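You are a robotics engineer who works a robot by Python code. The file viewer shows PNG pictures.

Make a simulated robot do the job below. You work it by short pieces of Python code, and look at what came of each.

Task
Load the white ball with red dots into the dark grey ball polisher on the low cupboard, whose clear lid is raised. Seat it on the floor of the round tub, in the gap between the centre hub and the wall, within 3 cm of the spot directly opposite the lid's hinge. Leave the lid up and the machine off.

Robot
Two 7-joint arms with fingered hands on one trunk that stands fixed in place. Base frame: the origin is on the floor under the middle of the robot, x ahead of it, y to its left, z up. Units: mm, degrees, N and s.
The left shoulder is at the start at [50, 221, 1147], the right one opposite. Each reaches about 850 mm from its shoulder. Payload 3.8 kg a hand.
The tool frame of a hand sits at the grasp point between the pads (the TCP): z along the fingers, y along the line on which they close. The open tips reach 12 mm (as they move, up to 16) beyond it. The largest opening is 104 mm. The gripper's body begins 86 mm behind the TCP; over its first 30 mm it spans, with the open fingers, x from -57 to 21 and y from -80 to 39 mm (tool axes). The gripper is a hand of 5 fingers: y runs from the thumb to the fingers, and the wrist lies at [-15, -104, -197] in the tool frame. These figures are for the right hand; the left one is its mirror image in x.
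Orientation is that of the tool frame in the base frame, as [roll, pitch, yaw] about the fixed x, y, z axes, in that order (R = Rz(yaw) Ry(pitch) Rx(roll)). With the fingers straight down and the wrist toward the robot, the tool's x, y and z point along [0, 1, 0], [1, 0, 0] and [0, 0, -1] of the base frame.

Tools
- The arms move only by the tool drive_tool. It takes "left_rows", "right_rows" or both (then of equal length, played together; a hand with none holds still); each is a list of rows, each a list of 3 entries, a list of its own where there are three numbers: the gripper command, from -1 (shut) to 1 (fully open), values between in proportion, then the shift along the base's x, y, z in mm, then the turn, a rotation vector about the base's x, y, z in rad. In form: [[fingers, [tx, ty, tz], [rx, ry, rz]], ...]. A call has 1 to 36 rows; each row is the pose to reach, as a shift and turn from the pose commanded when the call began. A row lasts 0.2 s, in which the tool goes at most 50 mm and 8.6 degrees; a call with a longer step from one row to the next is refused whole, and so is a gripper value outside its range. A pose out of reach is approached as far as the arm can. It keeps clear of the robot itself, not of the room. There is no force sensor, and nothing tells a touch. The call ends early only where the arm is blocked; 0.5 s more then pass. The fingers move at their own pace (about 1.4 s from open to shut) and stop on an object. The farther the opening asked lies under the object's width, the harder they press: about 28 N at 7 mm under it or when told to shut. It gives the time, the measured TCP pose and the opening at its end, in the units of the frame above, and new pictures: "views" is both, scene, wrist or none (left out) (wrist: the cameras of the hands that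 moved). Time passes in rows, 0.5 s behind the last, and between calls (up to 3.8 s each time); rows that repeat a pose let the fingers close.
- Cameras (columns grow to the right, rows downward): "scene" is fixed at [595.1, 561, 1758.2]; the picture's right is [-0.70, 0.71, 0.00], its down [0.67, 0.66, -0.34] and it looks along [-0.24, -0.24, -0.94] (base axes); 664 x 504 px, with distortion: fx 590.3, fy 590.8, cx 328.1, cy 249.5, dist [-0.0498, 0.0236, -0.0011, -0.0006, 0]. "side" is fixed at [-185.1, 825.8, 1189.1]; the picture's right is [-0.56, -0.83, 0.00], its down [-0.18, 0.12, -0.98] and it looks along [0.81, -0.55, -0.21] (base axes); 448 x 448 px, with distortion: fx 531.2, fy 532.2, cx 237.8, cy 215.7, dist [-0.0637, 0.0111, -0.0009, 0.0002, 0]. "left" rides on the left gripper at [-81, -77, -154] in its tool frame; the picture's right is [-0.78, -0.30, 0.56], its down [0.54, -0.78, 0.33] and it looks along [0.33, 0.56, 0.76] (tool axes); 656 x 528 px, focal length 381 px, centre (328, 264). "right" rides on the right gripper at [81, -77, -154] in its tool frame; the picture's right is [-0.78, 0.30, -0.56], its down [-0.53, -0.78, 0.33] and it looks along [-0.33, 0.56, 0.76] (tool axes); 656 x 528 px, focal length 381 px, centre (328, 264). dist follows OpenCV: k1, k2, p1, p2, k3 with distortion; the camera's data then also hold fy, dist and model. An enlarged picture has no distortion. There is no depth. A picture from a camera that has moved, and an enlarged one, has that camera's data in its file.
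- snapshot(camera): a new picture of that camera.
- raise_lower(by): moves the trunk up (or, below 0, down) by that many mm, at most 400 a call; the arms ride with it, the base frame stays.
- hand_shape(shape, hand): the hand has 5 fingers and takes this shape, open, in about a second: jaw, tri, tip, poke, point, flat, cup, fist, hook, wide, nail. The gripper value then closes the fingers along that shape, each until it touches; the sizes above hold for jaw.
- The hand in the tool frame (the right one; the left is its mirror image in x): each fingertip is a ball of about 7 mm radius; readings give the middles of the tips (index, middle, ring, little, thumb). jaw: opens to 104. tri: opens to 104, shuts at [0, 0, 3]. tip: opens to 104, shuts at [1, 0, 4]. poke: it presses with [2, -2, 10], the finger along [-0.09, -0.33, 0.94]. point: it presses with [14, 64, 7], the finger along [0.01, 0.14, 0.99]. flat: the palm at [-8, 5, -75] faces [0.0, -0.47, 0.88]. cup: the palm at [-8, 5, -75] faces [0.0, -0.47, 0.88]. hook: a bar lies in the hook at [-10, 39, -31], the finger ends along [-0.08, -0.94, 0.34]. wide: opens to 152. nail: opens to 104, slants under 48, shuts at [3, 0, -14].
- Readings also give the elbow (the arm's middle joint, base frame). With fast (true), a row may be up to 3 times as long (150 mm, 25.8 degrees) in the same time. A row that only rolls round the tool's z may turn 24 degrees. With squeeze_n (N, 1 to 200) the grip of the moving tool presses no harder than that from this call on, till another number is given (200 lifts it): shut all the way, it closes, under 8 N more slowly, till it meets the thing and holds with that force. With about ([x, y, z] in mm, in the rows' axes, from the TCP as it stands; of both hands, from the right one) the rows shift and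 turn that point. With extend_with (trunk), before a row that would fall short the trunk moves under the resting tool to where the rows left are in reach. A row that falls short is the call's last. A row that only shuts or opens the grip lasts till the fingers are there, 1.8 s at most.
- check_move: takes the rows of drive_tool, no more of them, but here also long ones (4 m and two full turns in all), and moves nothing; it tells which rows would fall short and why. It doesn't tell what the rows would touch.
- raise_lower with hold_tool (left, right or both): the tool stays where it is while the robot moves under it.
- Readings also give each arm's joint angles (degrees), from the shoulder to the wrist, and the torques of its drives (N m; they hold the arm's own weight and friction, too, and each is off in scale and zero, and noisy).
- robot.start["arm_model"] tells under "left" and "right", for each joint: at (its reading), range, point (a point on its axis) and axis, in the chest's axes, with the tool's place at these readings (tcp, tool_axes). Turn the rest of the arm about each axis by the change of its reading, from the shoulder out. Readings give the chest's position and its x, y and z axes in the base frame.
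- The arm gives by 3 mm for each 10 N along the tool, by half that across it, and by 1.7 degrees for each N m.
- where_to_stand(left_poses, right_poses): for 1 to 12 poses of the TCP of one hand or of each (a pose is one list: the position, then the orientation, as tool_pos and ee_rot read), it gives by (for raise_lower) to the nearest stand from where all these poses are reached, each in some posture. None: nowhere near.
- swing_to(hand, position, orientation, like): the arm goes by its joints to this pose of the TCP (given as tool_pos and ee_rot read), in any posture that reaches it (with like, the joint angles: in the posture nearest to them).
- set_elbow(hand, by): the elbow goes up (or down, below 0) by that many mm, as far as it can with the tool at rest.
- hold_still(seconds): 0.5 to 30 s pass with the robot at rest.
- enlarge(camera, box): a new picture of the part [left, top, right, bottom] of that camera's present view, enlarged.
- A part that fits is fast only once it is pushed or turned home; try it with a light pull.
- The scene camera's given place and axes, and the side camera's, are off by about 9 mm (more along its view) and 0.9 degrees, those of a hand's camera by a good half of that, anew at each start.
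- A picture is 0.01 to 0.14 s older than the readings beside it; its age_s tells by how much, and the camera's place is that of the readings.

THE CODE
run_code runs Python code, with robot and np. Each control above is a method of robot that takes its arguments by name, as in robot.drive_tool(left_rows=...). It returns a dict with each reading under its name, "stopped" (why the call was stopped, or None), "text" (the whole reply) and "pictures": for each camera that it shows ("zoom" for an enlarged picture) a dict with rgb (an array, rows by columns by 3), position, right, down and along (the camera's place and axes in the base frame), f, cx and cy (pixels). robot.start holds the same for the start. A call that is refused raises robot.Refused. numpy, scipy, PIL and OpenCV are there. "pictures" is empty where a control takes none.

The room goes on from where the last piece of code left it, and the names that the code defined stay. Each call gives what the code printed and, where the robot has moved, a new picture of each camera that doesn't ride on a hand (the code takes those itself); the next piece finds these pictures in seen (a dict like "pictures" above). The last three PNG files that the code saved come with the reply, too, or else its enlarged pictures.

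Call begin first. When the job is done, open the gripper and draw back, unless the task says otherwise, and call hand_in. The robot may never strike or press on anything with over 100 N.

Request:
begin()

```text
The code runs in /workdir/runs/start0.
t: 0.0
left_tool_pos: [333.1, 494.8, 1114.7]
left_ee_rot: [-180.0, 0.0, 90.0]
left_finger_gap: 103.6
left_shape: jaw
left_fingertips: [[-5.3, 57.4, 3.1], [11.0, 59.6, 4.0], [28.1, 59.8, -0.2], [42.6, 56.3, -18.9], [0.6, -58.5, 1.4]]
left_joint angles: [-4.1, 63.8, 65.6, 116.7, 80.4, -109.1, 2.6]
left_joint torques: [5.04, 14.52, 4.69, 1.54, -0.16, 0.89, 0.03]
left_elbow: [38.4, 497.3, 1042.7]
right_tool_pos: [429.3, 32.7, 1108.7]
right_ee_rot: [-179.9, 0.0, 90.0]
right_finger_gap: 103.6
right_shape: jaw
right_fingertips: [[5.5, 57.6, 3.0], [-11.0, 58.4, 3.8], [-28.9, 59.4, 0.3], [-43.6, 56.9, -18.8], [0.1, -58.7, 2.4]]
right_joint angles: [110.5, 20.7, -73.6, 111.7, -109.3, 104.6, -94.8]
right_joint torques: [12.85, 0.76, 7.17, -1.42, -0.77, 0.06, 0.02]
right_elbow: [323.8, -299.3, 1217.4]
trunk travel left (down, up): [-225.0, 231.0]
chest position: [11.1, -0.8, 1151.3]
chest axes: [[0.99, 0.0, -0.141], [0.0, 1.0, -0.0001], [0.141, 0.0001, 0.99]]
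at 0 s; pictures: scene, side
```

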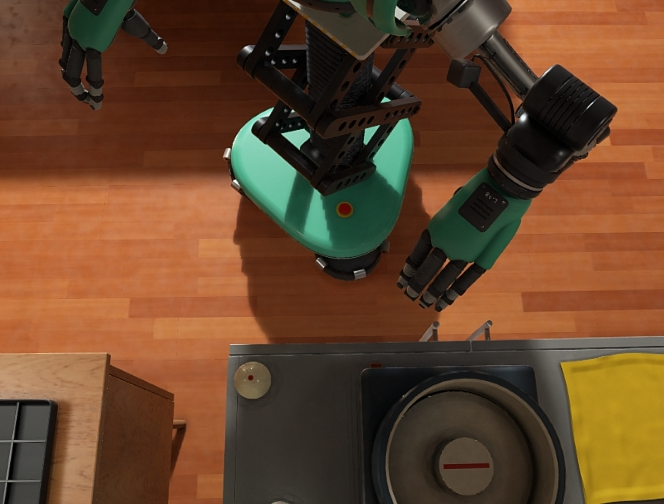

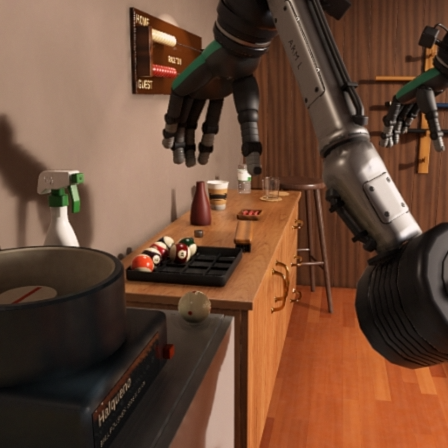

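```python
from PIL import Image
import json
def save(p,name):
    Image.fromarray(p['rgb']).save(name)
for k,v in robot.start.items():
    if k not in('pictures','text'): print(k,v)
for c in ['left','right']:
    r=robot.snapshot(camera=c)
    p=r['pictures'][c]
    print({k:v for k,v in p.items() if k!='rgb'})
    save(p,c+'.png')
p=robot.start['pictures']['scene']
print({k:v for k,v in p.items() if k!='rgb'})
r=robot.enlarge(camera='scene',box=[200,300,664,504])
save(r['pictures']['zoom'],'z.png')
```

```text
stopped None
t 0.0
left_tool_pos [333.1, 494.8, 1114.7]
left_ee_rot [-180.0, 0.0, 90.0]
left_finger_gap 103.6
left_shape jaw
left_fingertips [[-5.3, 57.4, 3.1], [11.0, 59.6, 4.0], [28.1, 59.8, -0.2], [42.6, 56.3, -18.9], [0.6, -58.5, 1.4]]
left_joint angles [-4.1, 63.8, 65.6, 116.7, 80.4, -109.1, 2.6]
left_joint torques [5.04, 14.52, 4.69, 1.54, -0.16, 0.89, 0.03]
left_elbow [38.4, 497.3, 1042.7]
right_tool_pos [429.3, 32.7, 1108.7]
right_ee_rot [-179.9, 0.0, 90.0]
right_finger_gap 103.6
right_shape jaw
right_fingertips [[5.5, 57.6, 3.0], [-11.0, 58.4, 3.8], [-28.9, 59.4, 0.3], [-43.6, 56.9, -18.8], [0.1, -58.7, 2.4]]
right_joint angles [110.5, 20.7, -73.6, 111.7, -109.3, 104.6, -94.8]
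right_joint torques [12.85, 0.76, 7.17, -1.42, -0.77, 0.06, 0.02]
right_elbow [323.8, -299.3, 1217.4]
trunk travel left (down, up) [-225.0, 231.0]
chest position [11.1, -0.8, 1151.3]
chest axes [[0.99, 0.0, -0.141], [0.0, 1.0, -0.0001], [0.141, 0.0001, 0.99]]
arm_model {'left': {'at': [-4.1, 63.8, 65.6, 116.68, 80.39, -109.09, 2.64], 'range': [[-66.0, 170.0], [-23.0, 147.0], [-147.0, 147.0], [2.0, 144.0], [-164.0, 164.0], [-115.0, 115.0], [-172.0, 172.0]], 'point': [[39.7, 151.9, 0.3], [39.7, 221.0, 0.3], [37.0, 299.6, -38.3], [44.5, 494.9, -105.1], [95.5, 519.3, -11.8], [192.3, 509.6, 188.8], [231.3, 509.6, 150.0]], 'axis': [[0.0, -1.0, -0.0001], [0.9975, 0.0, -0.0712], [0.0315, -0.8973, 0.4402], [0.8819, -0.1823, -0.4347], [-0.4344, 0.0437, -0.8997], [-0.0333, -0.9989, -0.0325], [-0.7085, 0.0007, 0.7057]], 'slides': [False, False, False, False, False, False, False], 'tcp': [323.6, 494.5, 8.3], 'tool_axes': [[0.0008, 1.0, -0.0001], [0.99, -0.0008, 0.1411], [0.1411, -0.0002, -0.99]]}, 'right': {'at': [110.45, 20.68, -73.58, 111.74, -109.28, 104.56, -94.75], 'range': [[-66.0, 170.0], [-23.0, 147.0], [-147.0, 147.0], [2.0, 144.0], [-164.0, 164.0], [-115.0, 115.0], [-172.0, 172.0]], 'point': [[39.7, -152.2, 0.2], [39.7, -221.2, 0.2], [116.5, -252.2, 28.9], [302.2, -297.9, 107.0], [315.9, -196.5, 144.9], [288.8, 18.6, 197.3], [327.7, 18.6, 158.5]], 'axis': [[0.0, -1.0, -0.0001], [0.3496, 0.0001, -0.9369], [0.8765, -0.3532, 0.327], [-0.4289, -0.2646, 0.8637], [-0.1216, 0.9644, 0.235], [-0.7034, 0.0834, -0.7059], [0.7084, 0.0006, -0.7058]], 'slides': [False, False, False, False, False, False, False], 'tcp': [420.0, 33.7, 16.8], 'tool_axes': [[-0.0001, 1.0, 0.0008], [0.99, -0.0001, 0.141], [0.141, 0.0008, -0.99]]}}
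{'position': array([ 254.9,  414.6, 1269. ]), 'right': array([-0.2975, -0.776 , -0.5562]), 'down': array([-0.7762,  0.5358, -0.3323]), 'along': array([ 0.5559,  0.3328, -0.7617]), 'f': 380.8, 'cx': 328.0, 'cy': 264.0, 'age_s': 0.119}
{'position': array([ 352. ,  115.2, 1264.8]), 'right': array([ 0.2966, -0.7756,  0.5572]), 'down': array([-0.7777, -0.5348, -0.3304]), 'along': array([ 0.5542, -0.3353, -0.7618]), 'f': 380.8, 'cx': 328.0, 'cy': 264.0, 'age_s': 0.116}
{'position': array([ 595.1,  561. , 1758.2]), 'right': array([-0.7048,  0.7094,  0.    ]), 'down': array([ 0.6669,  0.6626, -0.3408]), 'along': array([-0.2418, -0.2402, -0.9401]), 'f': 590.3, 'cx': 328.1, 'cy': 249.5, 'fy': 590.8, 'dist': array([-0.0498,  0.0236, -0.0011, -0.0006,  0.    ]), 'model': 'radial', 'age_s': 0.119}
at 0 s; pictures: left.png, right.png, z.png
```

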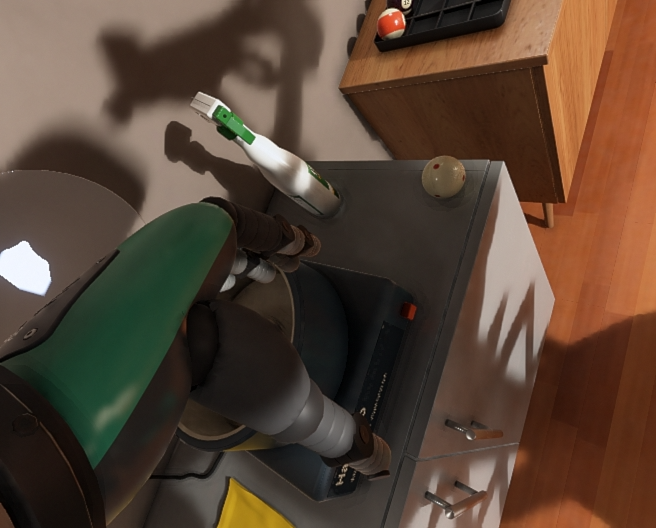

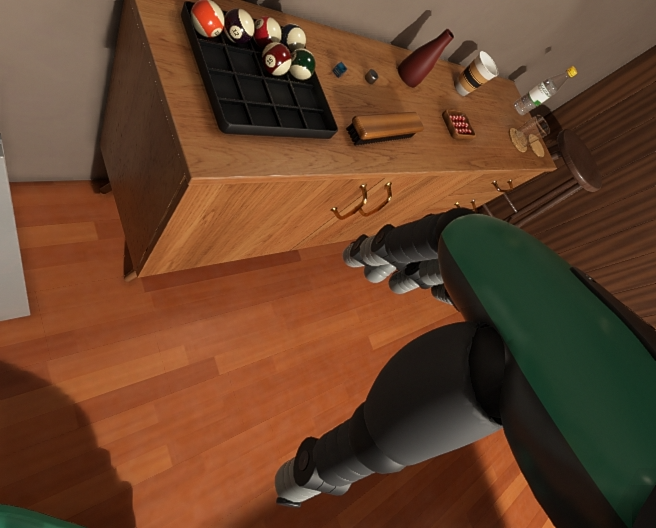

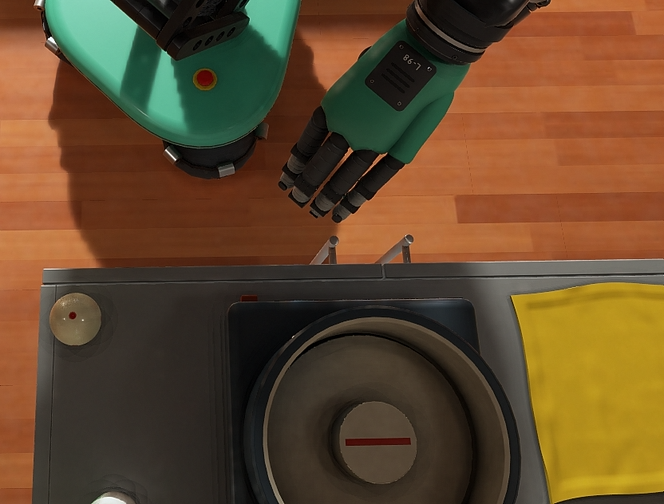

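```python
import cv2
from scipy.spatial.transform import Rotation as Rot
np.set_printoptions(precision=1,suppress=True)
def ray(p,u,v):
    fy=p.get('fy',p['f'])
    if 'dist' in p and p['dist'] is not None:
        K=np.array([[p['f'],0,p['cx']],[0,fy,p['cy']],[0,0,1.]])
        x,y=cv2.undistortPoints(np.array([[[u,v]]],float),K,np.array(p['dist'],float))[0,0]
    else:
        x,y=(u-p['cx'])/p['f'],(v-p['cy'])/fy
    d=np.array(p['along'])+x*np.array(p['right'])+y*np.array(p['down'])
    return np.array(p['position'],float),d/np.linalg.norm(d)
def proj(p,X):
    X=np.atleast_2d(X)-np.array(p['position'])
    c=np.stack([X@p['right'],X@p['down'],X@p['along']],1)
    x,y=c[:,0]/c[:,2],c[:,1]/c[:,2]
    if 'dist' in p and p['dist'] is not None:
        k1,k2,p1,p2,k3=p['dist']; r2=x*x+y*y; f=1+k1*r2+k2*r2*r2+k3*r2**3
        x,y=x*f+2*p1*x*y+p2*(r2+2*x*x),y*f+p1*(r2+2*y*y)+2*p2*x*y
    return np.stack([p['cx']+p['f']*x,p['cy']+p.get('fy',p['f'])*y],1)
def tri(rs):
    A=np.zeros((3,3));b=np.zeros(3)
    for o,d in rs:
        M=np.eye(3)-np.outer(d,d);A+=M;b+=M@o
    X=np.linalg.solve(A,b)
    return X,[round(float(np.linalg.norm(np.cross(X-o,d))),1) for o,d in rs]
def onz(p,u,v,z):
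    o,d=ray(p,u,v); return o+d*(z-o[2])/d[2]
S0=robot.start['pictures']['scene']; D0=robot.start['pictures']['side']
L0=robot.snapshot(camera='left')['pictures']['left']
print(tri([ray(S0,252.5,380),ray(D0,194,306),ray(L0,443.5,177)]))
print(tri([ray(S0,252.5,380),ray(L0,443.5,177)]))
print(tri([ray(S0,252.5,380),ray(D0,194,306)]))
print('hub',tri([ray(S0,466,466),ray(D0,25,295)]))
r=robot.enlarge(camera='side',box=[0,200,248,448]); save(r['pictures']['zoom'],'z1.png'); ZD=r['pictures']['zoom']
r=robot.enlarge(camera='scene',box=[340,320,600,504]); save(r['pictures']['zoom'],'z2.png'); ZS=r['pictures']['zoom']
r=robot.enlarge(camera='left',box=[380,120,520,240]); save(r['pictures']['zoom'],'z3.png'); ZL=r['pictures']['zoom']
for z in (ZD,ZS,ZL): print({k:v for k,v in z.items() if k!='rgb'},z['rgb'].shape)
```

```text
(array([589.2, 396.2, 830. ]), [4.7, 2.3, 6.3])
(array([591. , 396.6, 824.6]), [5.1, 5.1])
(array([592. , 392.5, 829.8]), [0.0, 0.0])
hub (array([473.9, 695. , 951.7]), [3.5, 3.5])
{'position': array([-185.1,  825.8, 1189.1]), 'right': array([-0.6, -0.8,  0. ]), 'down': array([-0.2,  0.1, -1. ]), 'along': array([ 0.8, -0.5, -0.2]), 'f': 935.5, 'cx': 429.7, 'cy': 28.1, 'age_s': 0.122} (448, 448, 3)
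{'position': array([ 595.1,  561. , 1758.2]), 'right': array([-0.7,  0.7,  0. ]), 'down': array([ 0.7,  0.7, -0.3]), 'along': array([-0.2, -0.2, -0.9]), 'f': 1478.1, 'cx': -29.9, 'cy': -153.9, 'age_s': 0.119} (504, 664, 3)
{'position': array([ 254.9,  414.6, 1269. ]), 'right': array([-0.3, -0.8, -0.6]), 'down': array([-0.8,  0.5, -0.3]), 'along': array([ 0.6,  0.3, -0.8]), 'f': 1675.7, 'cx': -208.8, 'cy': 633.6, 'age_s': 0.119} (528, 656, 3)
at 0 s; pictures: z1.png, z2.png, z3.png
```

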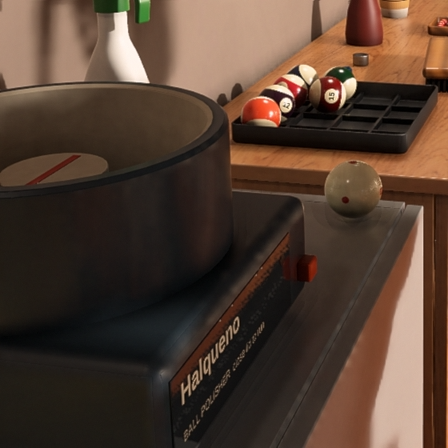

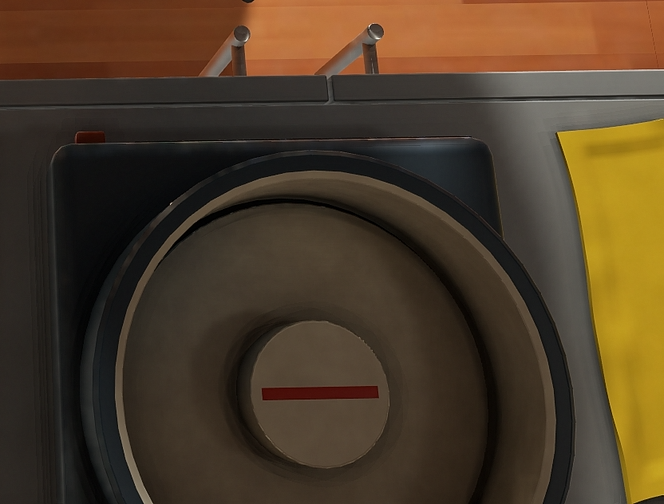

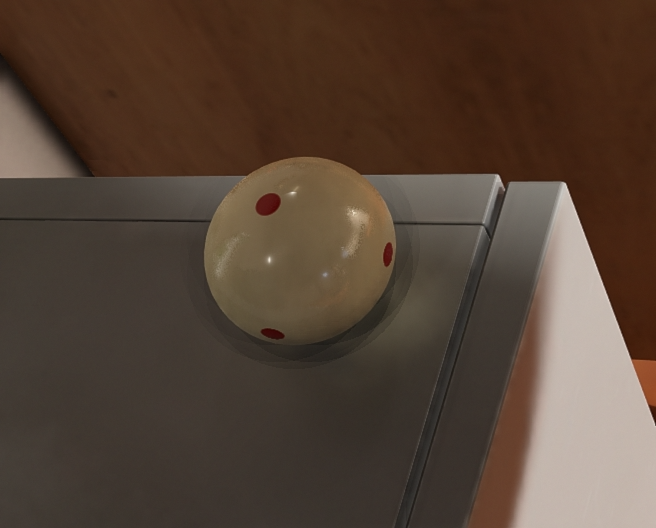

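```python
state=dict(robot.start)
def upd(r):
    for k,v in r.items():
        if k not in ('pictures','text'): state[k]=v
    return r
def Rof(e): return Rot.from_euler('xyz',e,degrees=True)
def pose(h): return np.array(state[h+'_tool_pos'],float),Rof(state[h+'_ee_rot'])
def Rdown(yaw): return Rof([180,0,90+yaw])
def rows_to(h,pos,R=None,g=1,step=35,astep=7,n=None):
    p0,R0=pose(h)
    if R is None: R=R0
    d=np.array(pos,float)-p0; rv=(R*R0.inv()).as_rotvec()
    if n is None: n=max(1,int(np.ceil(max(np.linalg.norm(d)/step,np.degrees(np.linalg.norm(rv))/astep))))
    return [[g,(d*(i+1)/n).tolist(),(rv*(i+1)/n).tolist()] for i in range(n)]
def show(r,h='left'):
    print('stopped',r['stopped'],'| pos',r[h+'_tool_pos'],'rot',r[h+'_ee_rot'],'gap',r[h+'_finger_gap'],'\n  joints',r[h+'_joint angles'],'elbow',r[h+'_elbow'],'\n  torq',r[h+'_joint torques'])
def go(h,pos,R=None,g=1,step=35,astep=7,n=None,**kw):
    rows=rows_to(h,pos,R,g,step,astep,n)
    r=upd(robot.drive_tool(**{h+'_rows':rows},**kw)); show(r,h); return r
def chk(h,pos,R=None,g=1,**kw):
    r=robot.check_move(**{h+'_rows':rows_to(h,pos,R,g,**kw)}); print(r['text']); return r
def snap(c,name=None):
    p=robot.snapshot(camera=c)['pictures'][c]
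    if name: save(p,name)
    return p
def zoom(c,box,name=None):
    p=robot.enlarge(camera=c,box=box)['pictures']['zoom']
    if name: save(p,name)
    return p
r=chk('left',[260,590,1160],Rdown(50))
print(r.keys())
```

```text
every row is in reach
left fingertips at the last pose, as now bent (base frame): [[301.0, 630.0, 1157.0], [289.0, 642.0, 1156.0], [277.0, 654.0, 1160.0], [263.0, 661.0, 1179.0], [222.0, 545.0, 1158.0]]
dict_keys(['stopped', 'text', 'every row is in reach', 'left fingertips at the last pose, as now bent (base frame)', 'pictures'])
at 0 s; pictures: scene, side
```

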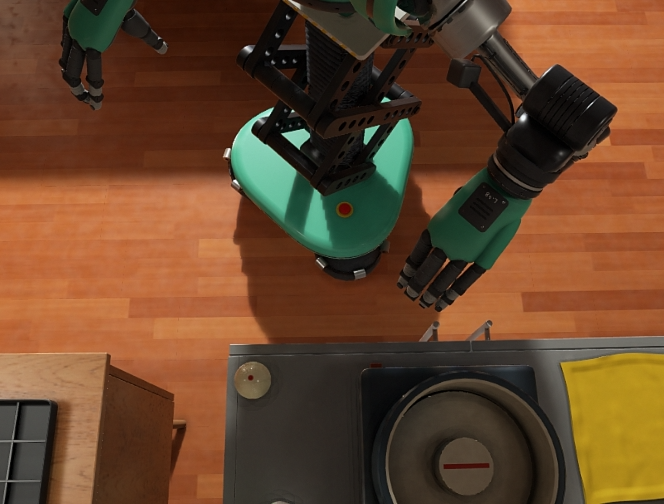

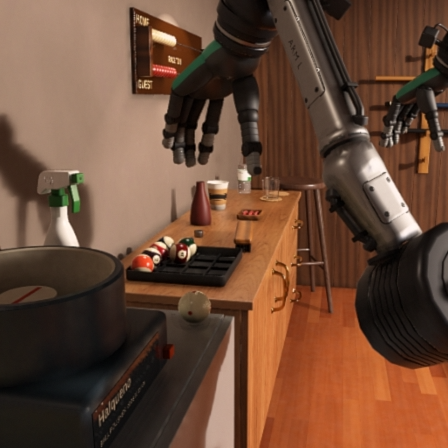

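```python
r=go('left',[260,590,1160],Rdown(50))
L1=snap('left','l1.png')
```

```text
stopped None | pos [259.6, 590.0, 1158.3] rot [-179.9, 0.0, 140.1] gap 103.6 
  joints [-41.1, 67.3, 102.3, 114.4, 65.4, -114.2, 32.8] elbow [-19.1, 502.3, 1097.2] 
  torq [2.29, 10.23, 5.02, 0.93, -0.72, 0.75, -0.04]
at 2 s; pictures: scene, side, l1.png
```

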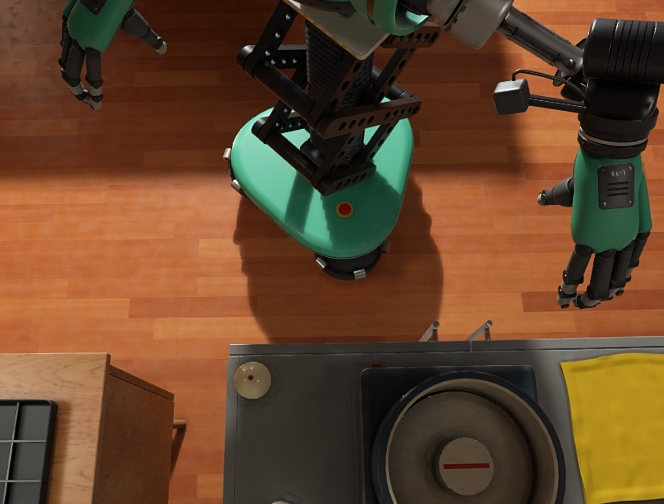

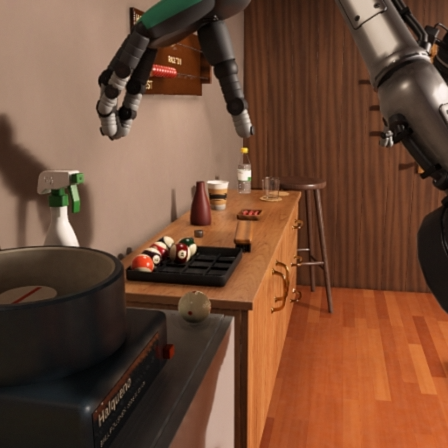

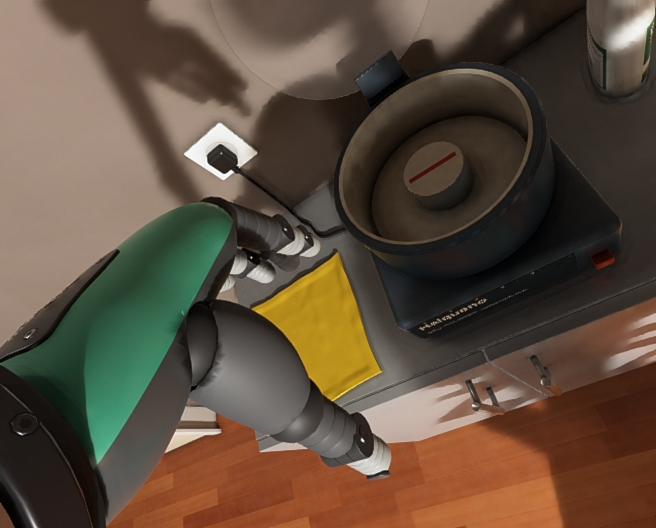

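```python
ZL1=zoom('left',[300,30,600,290],'zl1.png')
ZS1=zoom('scene',[350,344,580,504],'zs1.png')
ZD1=zoom('side',[0,220,180,400],'zd1.png')
for z in (ZL1,ZS1,ZD1): print({k:v for k,v in z.items() if k!='rgb'},z['rgb'].shape)
```

```text
{'position': array([ 270.8,  478.8, 1313.8]), 'right': array([ 0.4, -0.7, -0.6]), 'down': array([-0.9, -0.3, -0.3]), 'along': array([ 0.1,  0.6, -0.8]), 'f': 773.4, 'cx': 80.2, 'cy': 475.2, 'age_s': 0.103} (528, 656, 3)
{'position': array([ 595.1,  561. , 1758.2]), 'right': array([-0.7,  0.7,  0. ]), 'down': array([ 0.7,  0.7, -0.3]), 'along': array([-0.2, -0.2, -0.9]), 'f': 1671.7, 'cx': -62.3, 'cy': -240.0, 'age_s': 0.136} (504, 664, 3)
{'position': array([-185.1,  825.8, 1189.1]), 'right': array([-0.6, -0.8,  0. ]), 'down': array([-0.2,  0.1, -1. ]), 'along': array([ 0.8, -0.5, -0.2]), 'f': 1285.8, 'cx': 587.9, 'cy': -8.9, 'age_s': 0.106} (448, 448, 3)
at 2 s; pictures: zl1.png, zs1.png, zd1.png
```

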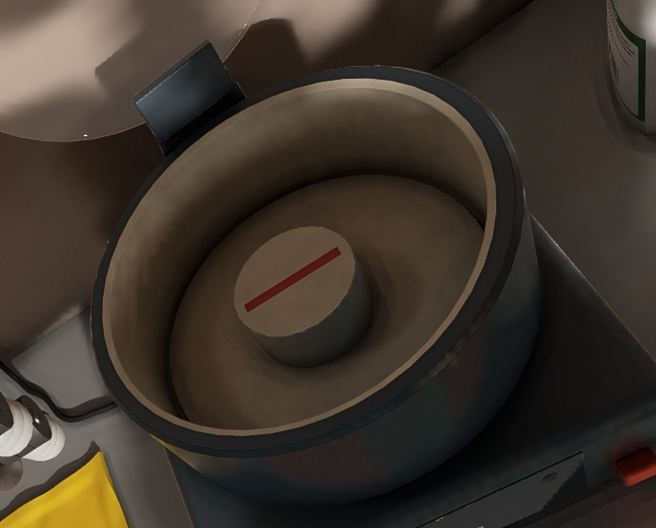

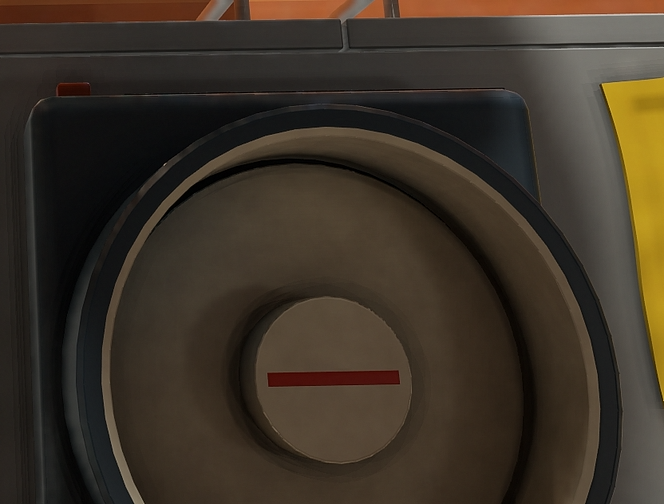

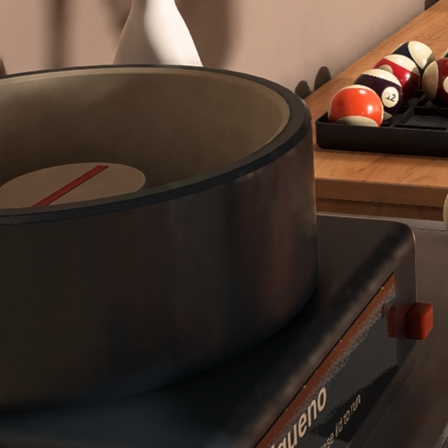

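```python
chk('left',[380,640,1150],Rdown(40))
r=go('left',[380,640,1150],Rdown(40))
L2=snap('left','l2.png')
```

```text
every row is in reach
left fingertips at the last pose, as now bent (base frame): [[428.0, 672.0, 1149.0], [418.0, 686.0, 1148.0], [408.0, 700.0, 1152.0], [396.0, 709.0, 1171.0], [335.0, 602.0, 1150.0]]
stopped None | pos [379.2, 638.2, 1152.4] rot [179.9, 0.2, 129.9] gap 103.6 
  joints [-42.3, 82.4, 90.5, 90.5, 66.3, -96.3, 23.4] elbow [42.2, 517.2, 1142.5] 
  torq [6.93, 10.89, 6.77, 1.72, -0.62, 0.9, 0.09]
at 4 s; pictures: scene, side, l2.png
```

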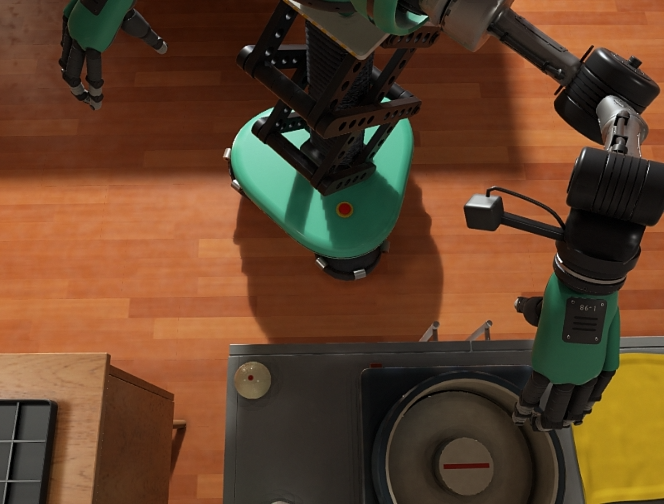

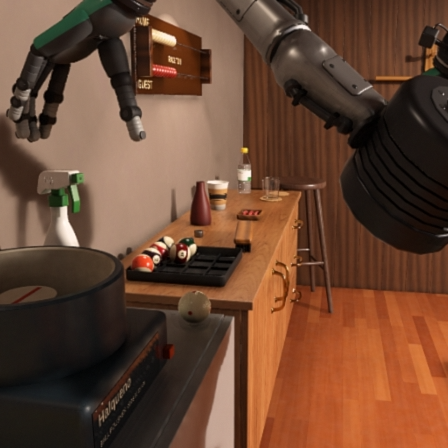

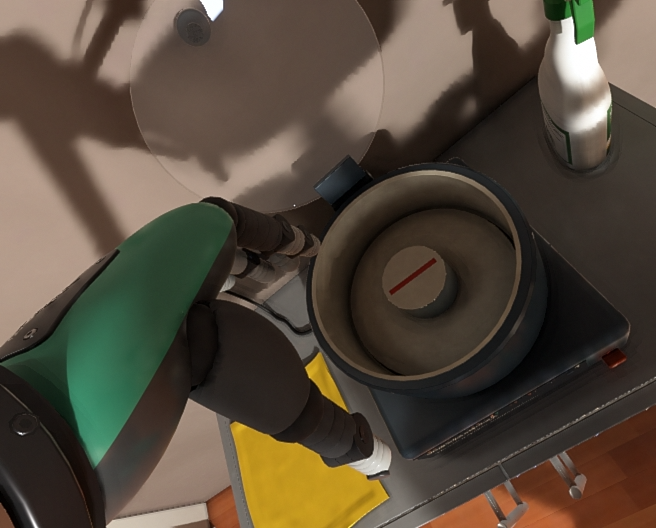

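```python
ZL2=zoom('left',[280,140,600,410],'zl2.png')
chk('left',[480,480,1100],Rdown(25))
r=go('left',[480,480,1100],Rdown(25))
L3=snap('left','l3.png')
```

```text
every row is in reach
left fingertips at the last pose, as now bent (base frame): [[536.0, 501.0, 1096.0], [530.0, 516.0, 1095.0], [523.0, 532.0, 1100.0], [514.0, 545.0, 1119.0], [427.0, 457.0, 1097.0]]
stopped None | pos [478.2, 481.9, 1099.1] rot [179.9, -0.4, 115.1] gap 103.6 
  joints [-45.1, 91.5, 77.4, 104.8, 73.0, -84.8, 38.7] elbow [83.5, 513.0, 1164.5] 
  torq [10.68, 9.12, 7.37, -0.85, -0.65, 0.77, 0.02]
at 5 s; pictures: scene, side, zl2.png, l3.png
```

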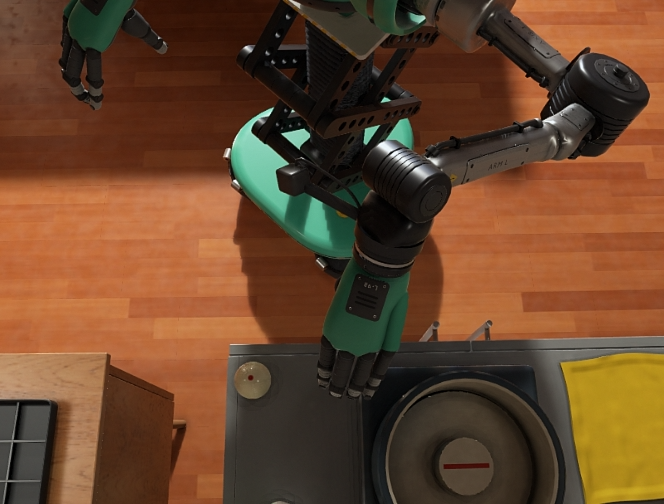

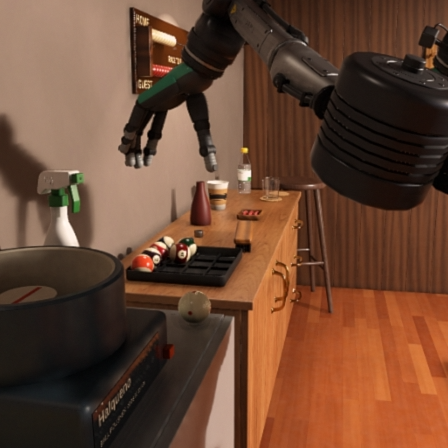

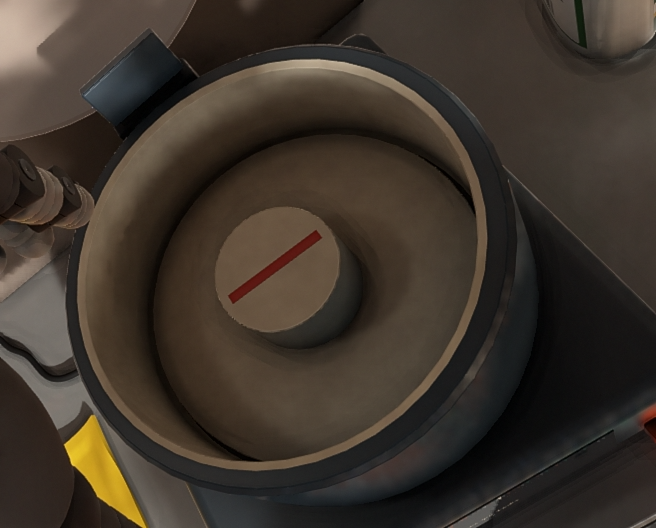

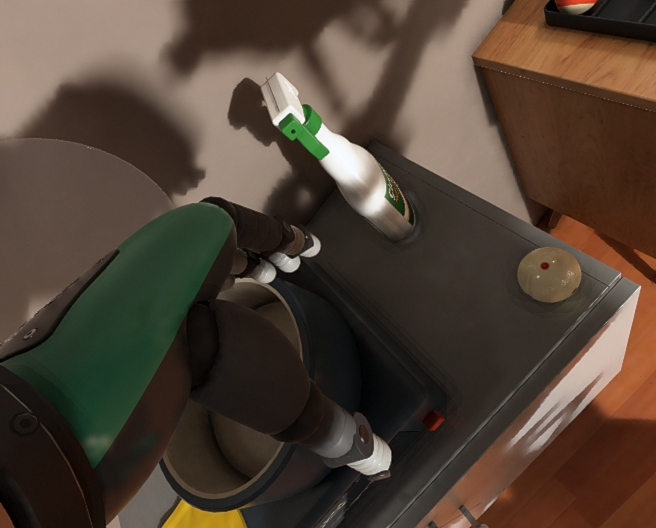

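```python
ZL3=zoom('left',[490,225,610,325],'zl3.png')
ZS3=zoom('scene',[200,335,310,420],'zs3.png')
ZD3=zoom('side',[150,270,240,360],'zd3.png')
print(tri([ray(ZL1,246,307),ray(ZL2,231,299)]),tri([ray(ZL1,339,251),ray(ZL2,319,234)]))
print(tri([ray(ZL1,246,307),ray(ZL2,231,299),ray(ZS1,399,377)]),tri([ray(ZL1,339,251),ray(ZL2,319,234),ray(ZS1,268,380),ray(ZD1,105,167)]))
print('ball',tri([ray(L0,443.5,177),ray(L3,549,275)]))
print('switch',tri([ray(L0,408,311),ray(L1,602,259),ray(L2,614,358),ray(L3,433,420)]))
```

```text
(array([451.1, 731.3, 934.1]), [1.1, 1.1]) (array([496.1, 690.6, 929.1]), [1.2, 1.2])
(array([447.2, 718.6, 949.9]), [5.1, 2.8, 6.7]) (array([488.8, 676.7, 951.5]), [6.5, 2.9, 7.4, 1.7])
ball (array([587.4, 401.4, 827.1]), [0.3, 0.3])
switch (array([441.9, 528. , 830.1]), [2.7, 3.6, 0.9, 0.3])
at 5 s; pictures: zl3.png, zs3.png, zd3.png
```

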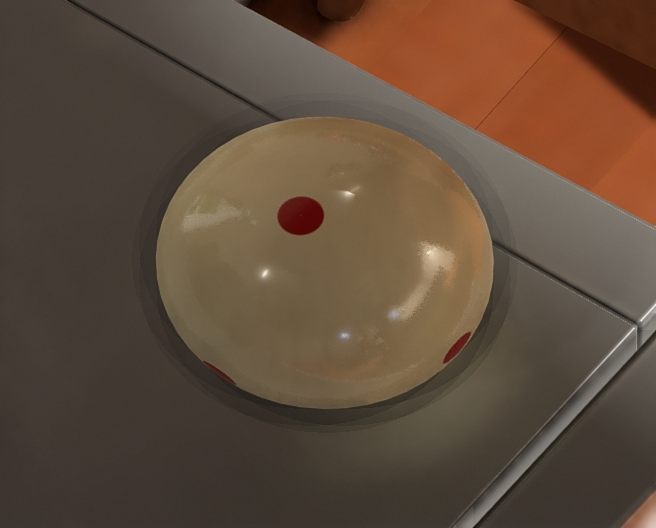

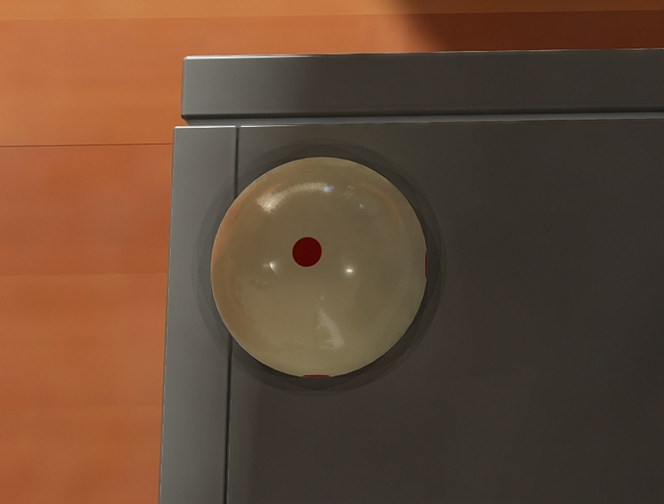

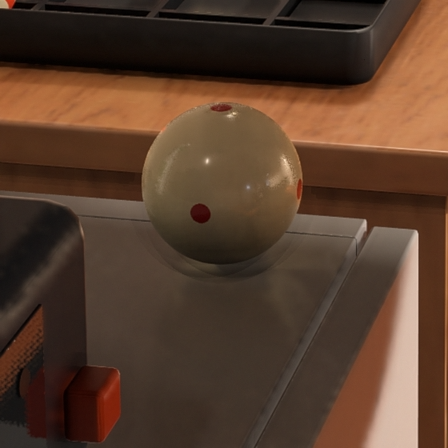

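```python
from scipy.optimize import least_squares
def corr(p,c):
    # c: 6 params in camera axes (mm, deg)
    B=np.stack([p['right'],p['down'],p['along']],1).astype(float)
    B2=B@Rot.from_rotvec(np.radians(c[3:])).as_matrix()
    q=dict(p); q['position']=np.array(p['position'])+B@c[:3]; q['right'],q['down'],q['along']=B2.T
    return q
V={'L0':(L0,0),'L1':(L1,0),'L2':(L2,0),'L3':(L3,0),'ZL':(ZL,0),'ZL1':(ZL1,0),'ZL2':(ZL2,0),'ZL3':(ZL3,0),
   'S0':(S0,1),'ZS':(ZS,1),'ZS1':(ZS1,1),'ZS3':(ZS3,1),'D0':(D0,2),'ZD':(ZD,2),'ZD1':(ZD1,2),'ZD3':(ZD3,2)}
PT={'sl':[('ZL1',246,307),('ZL2',231,299),('ZS1',399,377)],
 'sr':[('ZL1',339,251),('ZL2',319,234),('ZS1',268,380),('ZD1',104,167)],
 'dot':[('ZL',267.5,204),('ZL3',300.5,215.5),('ZS3',307,251.5),('ZD3',222,106.5)],
 'c1':[('ZL',498,175),('ZS3',175,127),('ZD3',366,220),('L3',621,274.5)],
 'c2':[('ZL',565,183),('ZS3',184,57),('ZD3',417,230),('L3',640,287)],
 'c3':[('ZL',487,226),('ZS3',238,126),('ZL3',637,325)],
 'h1':[('ZL1',208,41),('ZL2',151,30)],'h2':[('ZL1',134,99),('ZL2',80,91)],
 'y1':[('L1',381,372),('L2',388,497),('ZS1',601,83)],
}
BALL={'ZL':[(205,258),(302,157),(396,245),(298,345)],'ZL3':[(156,258),(322,117),(494,264),(328,408)],
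      'ZS3':[(211,267),(319,157),(427,267),(318,377)],'ZD3':[(142,183),(222,102),(302,183),(222,264)]}
CIR={'rimin':{'ZL1':[(110,305),(130,245),(250,121),(370,90),(484,200),(460,288),(340,397),(220,430),(140,395)],
              'ZL2':[(86,290),(115,190),(200,100),(315,68),(430,108),(476,230),(440,348),(340,436),(240,461),(130,405)],
              'ZS1':[(111,370),(160,225),(330,138),(500,215),(588,420)]},
     'rimout':{'ZL1':[(92,310),(370,66),(220,456)],'ZL2':[(66,295),(310,44),(250,496)],'ZS1':[(325,104),(622,420)],'ZD1':[(120,65)]},
     'floor':{'ZL1':[(171,350),(230,237),(300,189),(380,175),(450,193)],'ZL2':[(154,310),(200,195),(260,150),(330,134),(410,153),(190,420)],'ZS1':[(290,164),(400,191),(480,262),(524,390)]},
     'hub':{'ZL1':[(234,292),(305,226),(356,268),(282,337)],'ZL2':[(215,272),(285,207),(340,264),(270,332)],'ZS1':[(256,378),(330,296),(412,382),(336,463)],'ZD1':[(85,163),(146,180)]},
     'hubb':{'ZL1':[(308,367),(350,348),(374,300)],'ZL2':[(298,348),(340,331),(361,285)]}}
def unpack(x):
    cams=x[:18].reshape(3,6); i=18; P={}
    for k in PT: P[k]=x[i:i+3]; i+=3
    ball=x[i:i+4]; i+=4; cen=x[i:i+2]; i+=2
    g=dict(zip(['zrim','rin','rout','zfl','rfl','zhub','rhub'],x[i:i+7]))
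    return cams,P,ball,cen,g
def circ(g): return {'rimin':(g['zrim'],g['rin']),'rimout':(g['zrim'],g['rout']),'floor':(g['zfl'],g['rfl']),'hub':(g['zhub'],g['rhub']),'hubb':(g['zfl'],g['rhub'])}
def resid(x):
    cams,P,ball,cen,g=unpack(x); C={k:corr(p,cams[j]) for k,(p,j) in V.items()}; res=[]
    for k,obs in PT.items():
        for v,u,w in obs:
            o,d=ray(C[v],u,w); res+=list(np.cross(P[k]-o,d)/0.8)
    for v,obs in BALL.items():
        for u,w in obs:
            o,d=ray(C[v],u,w); res.append((np.linalg.norm(np.cross(ball[:3]-o,d))-ball[3])/0.6)
    cc=circ(g)
    for k,vs in CIR.items():
        z,rr=cc[k]
        for v,obs in vs.items():
            for u,w in obs:
                res.append((np.linalg.norm(onz(C[v],u,w,z)[:2]-cen)-rr)/(2.0 if V[v][1]<2 else 6))
    res+=[(P['sl'][2]-g['zhub'])/0.5,(P['sr'][2]-g['zhub'])/0.5]
    res+=list(((P['sl']+P['sr'])[:2]/2-cen)/0.7)
    for j,(a,b) in enumerate([(3.5,.35),(6,.6),(6,.6)]):
        res+=list(cams[j,:3]/a)+list(cams[j,3:]/b)
    return np.array(res)
x0=np.r_[np.zeros(18),np.concatenate([tri([ray(V[v][0],u,w) for v,u,w in o])[0] for o in PT.values()]),590,398,828,28.6,470,700,980,115,130,895,115,940,40]
sol=least_squares(resid,x0,loss='soft_l1')
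cams,P,ball,cen,g=unpack(sol.x)
np.set_printoptions(precision=2,suppress=True)
print(cams,P,ball,cen,g,sep='\n'); print('rms',np.sqrt(np.mean(sol.fun**2)))
cov=np.linalg.inv(sol.jac.T@sol.jac); print(np.sqrt(np.diag(cov))[-13:])
def overlay(p,j,name,extra=None):
    q=corr(p,cams[j]); im=p['rgb'].copy(); a=np.linspace(0,2*np.pi,90)
    for k,(z,rr) in circ(g).items():
        for u,w in proj(q,np.stack([cen[0]+rr*np.cos(a),cen[1]+rr*np.sin(a),z+0*a],1)): cv2.circle(im,(int(round(u)),int(round(w))),1,(0,255,0),-1)
    if extra is not None:
        for u,w in proj(q,extra): cv2.circle(im,(int(round(u)),int(round(w))),3,(255,0,255),-1)
    Image.fromarray(im).save(name)
overlay(ZL2,0,'o1.png');overlay(ZS1,1,'o2.png');overlay(ZD1,2,'o3.png')
```

```text
[[ 3.09  2.44 -7.36  0.35  0.42  0.12]
 [-3.12 -0.86 -2.5  -0.    0.62  0.7 ]
 [ 0.02  4.14 -0.3  -0.22 -0.03 -0.65]]
{'sl': array([450.3 , 718.51, 941.53]), 'sr': array([492.71, 675.87, 941.4 ]), 'dot': array([587.5 , 392.82, 849.34]), 'c1': array([588.69, 330.55, 791.24]), 'c2': array([573.52, 317.65, 789.59]), 'c3': array([576.68, 342.58, 789.71]), 'h1': array([ 591.49,  779.32, 1002.82]), 'h2': array([ 552.29,  818.15, 1003.77]), 'y1': array([216.38, 732.45, 791.28])}
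[587.68 392.7  820.3   28.77]
[471.52 697.16]
{'zrim': np.float64(970.7234438773392), 'rin': np.float64(105.35925006997347), 'rout': np.float64(121.32693026140535), 'zfl': np.float64(899.6537325040554), 'rfl': np.float64(101.77385771002281), 'zhub': np.float64(941.4350744697925), 'rhub': np.float64(36.084672515674505)}
rms 0.5087070184057958
[1.72 2.21 5.69 0.2  1.38 2.53 5.35 0.75 1.02 5.98 1.19 5.27 0.57]
at 5 s; pictures: o1.png, o2.png, o3.png
```

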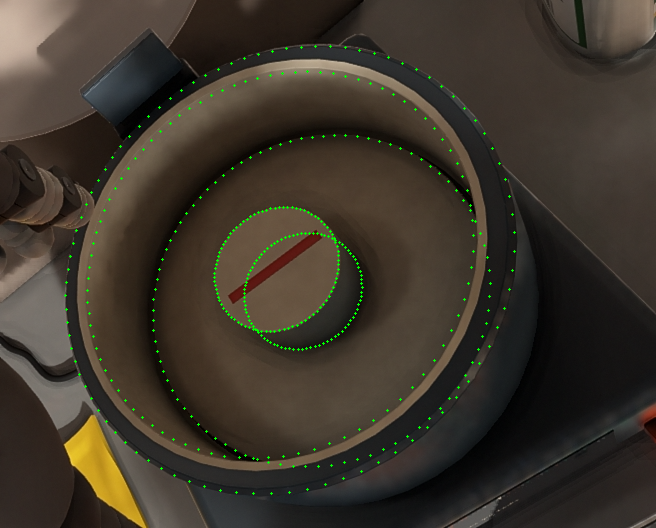

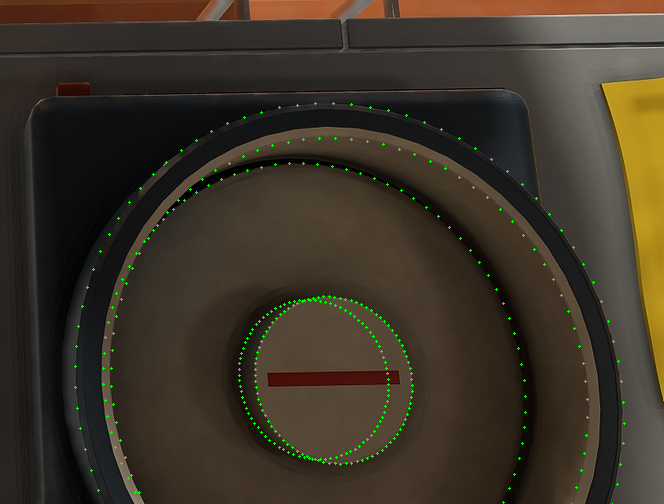

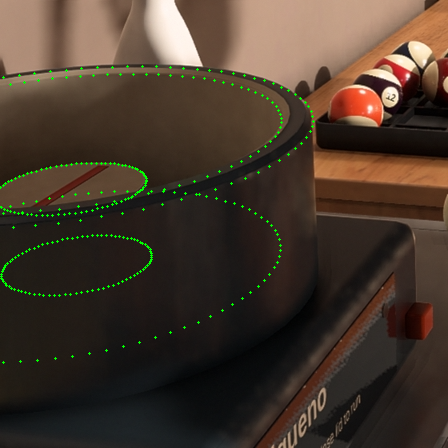

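```python
r=go('left',[470,490,1100],Rdown(55))
r=upd(robot.hand_shape(shape='tri',hand='left')); print(r['left_fingertips'],r['left_finger_gap'])
def grip(h,gv,n=3,**kw):
    r=upd(robot.drive_tool(**{h+'_rows':[[gv,[0,0,0],[0,0,0]]]*n},**kw)); print('grip',gv,'gap',r[h+'_finger_gap'],r[h+'_fingertips'],r['stopped']); return r
H0=zoom('side',[70,10,270,210],'h0.png'); H0pose=pose('left'); H0t=state['left_fingertips']
grip('left',0.4)
grip('left',0.1)
H1=zoom('side',[70,10,270,210],'h1.png'); H1pose=pose('left'); H1t=state['left_fingertips']
HL=snap('left','h2.png')
```

```text
stopped None | pos [471.8, 490.7, 1100.1] rot [179.7, 0.4, 145.0] gap 103.6 
  joints [-44.1, 97.0, 74.3, 105.0, 63.7, -98.6, 68.9] elbow [104.0, 507.7, 1180.3] 
  torq [10.67, 8.94, 7.2, -1.09, -1.16, 0.31, 0.03]
[[-7.8, 57.6, 3.5], [8.6, 58.7, 3.5], [24.8, -7.2, -53.4], [36.0, -8.4, -57.0], [-0.4, -60.2, 1.6]] 102.3
grip 0.4 gap 72.9 [[-9.6, 42.8, 4.2], [8.4, 42.8, 4.0], [25.9, -6.9, -54.9], [36.7, -10.0, -62.1], [0.0, -44.8, 3.4]] None
grip 0.1 gap 57.0 [[-8.1, 35.7, 3.3], [8.9, 36.6, 3.5], [25.2, -6.4, -56.2], [36.7, -10.0, -62.1], [0.2, -36.6, 3.1]] None
at 10 s; pictures: scene, side, h0.png, h1.png, h2.png
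```

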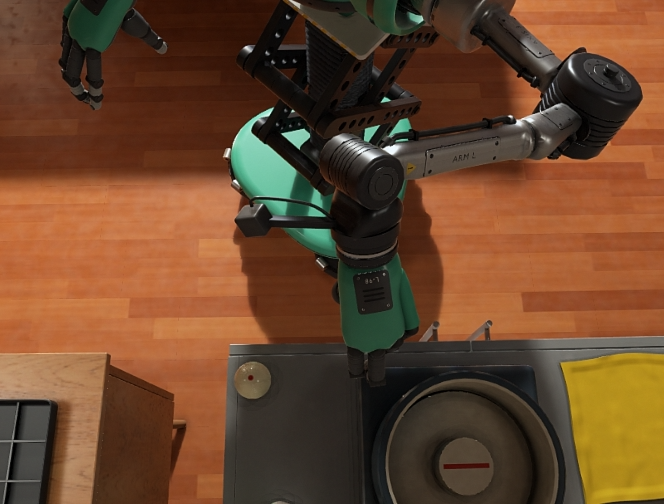

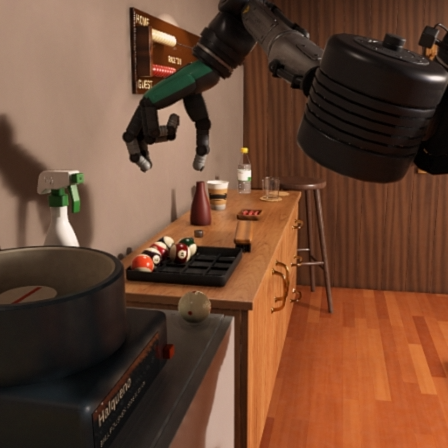

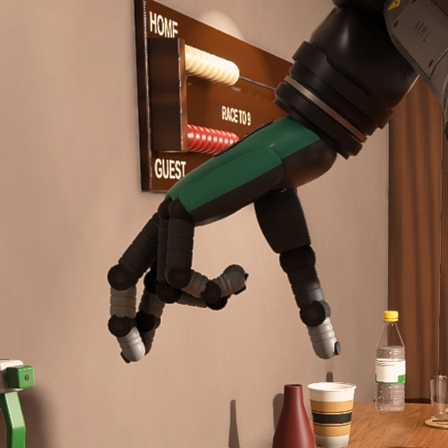

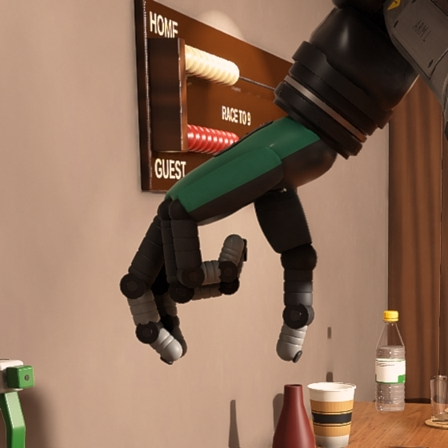

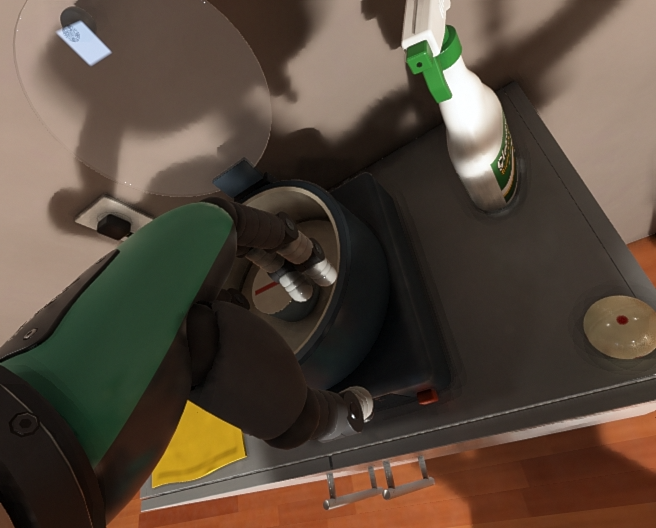

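```python
def tipsW(ps,t): return ps[0]+ps[1].apply(np.array(t))
def ov_tips(p,j,ps,t,name,scale=2,withball=False):
    q=corr(p,cams[j]); im=cv2.resize(p['rgb'],None,fx=scale,fy=scale,interpolation=cv2.INTER_CUBIC)
    W=tipsW(ps,t)
    for X,(u,w) in zip(W,proj(q,W)):
        rr=7*q['f']/((X-q['position'])@q['along'])
        cv2.circle(im,(int((u+.5)*scale),int((w+.5)*scale)),int(rr*scale),(0,255,0),1)
    Image.fromarray(im).save(name)
ov_tips(H1,2,H1pose,H1t,'o1.png'); ov_tips(H0,2,H0pose,H0t,'o2.png')
ZH=zoom('left',[240,190,420,440]); ov_tips(ZH,0,H1pose,H1t,'o3.png',1)
def ontool(p,j,ps,u,w,xt):
    o,d=ray(corr(p,cams[j]),u,w); o=ps[1].inv().apply(o-ps[0]); d=ps[1].inv().apply(d); return o+d*(xt-o[0])/d[0]
for nm,uv,xt in [('mid PIP outer',(120,286),9),('mid DIP outer',(134,335),9),('tip',(172,362),9),('thumb outer',(314,315),0),('thumb out2',(315,255),0),('thumb tip',(290,361),0),('ring low',(180,303),27),('little low',(188,288),42),('ring low2',(230,295),25)]:
    print(nm,ontool(H1,2,H1pose,*uv,xt))
```

```text
mid PIP outer [  9.    66.96 -30.03]
mid DIP outer [ 9.   59.25 -0.08]
tip [ 9.   36.05 16.3 ]
thumb outer [  0.   -51.55 -13.52]
thumb out2 [  0.   -52.   -50.35]
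thumb tip [  0.   -36.58  15.58]
ring low [ 27.    26.95 -22.04]
little low [ 42.    19.3  -32.29]
ring low2 [ 25.    -2.85 -27.16]
at 10 s; pictures: o1.png, o2.png, o3.png
```

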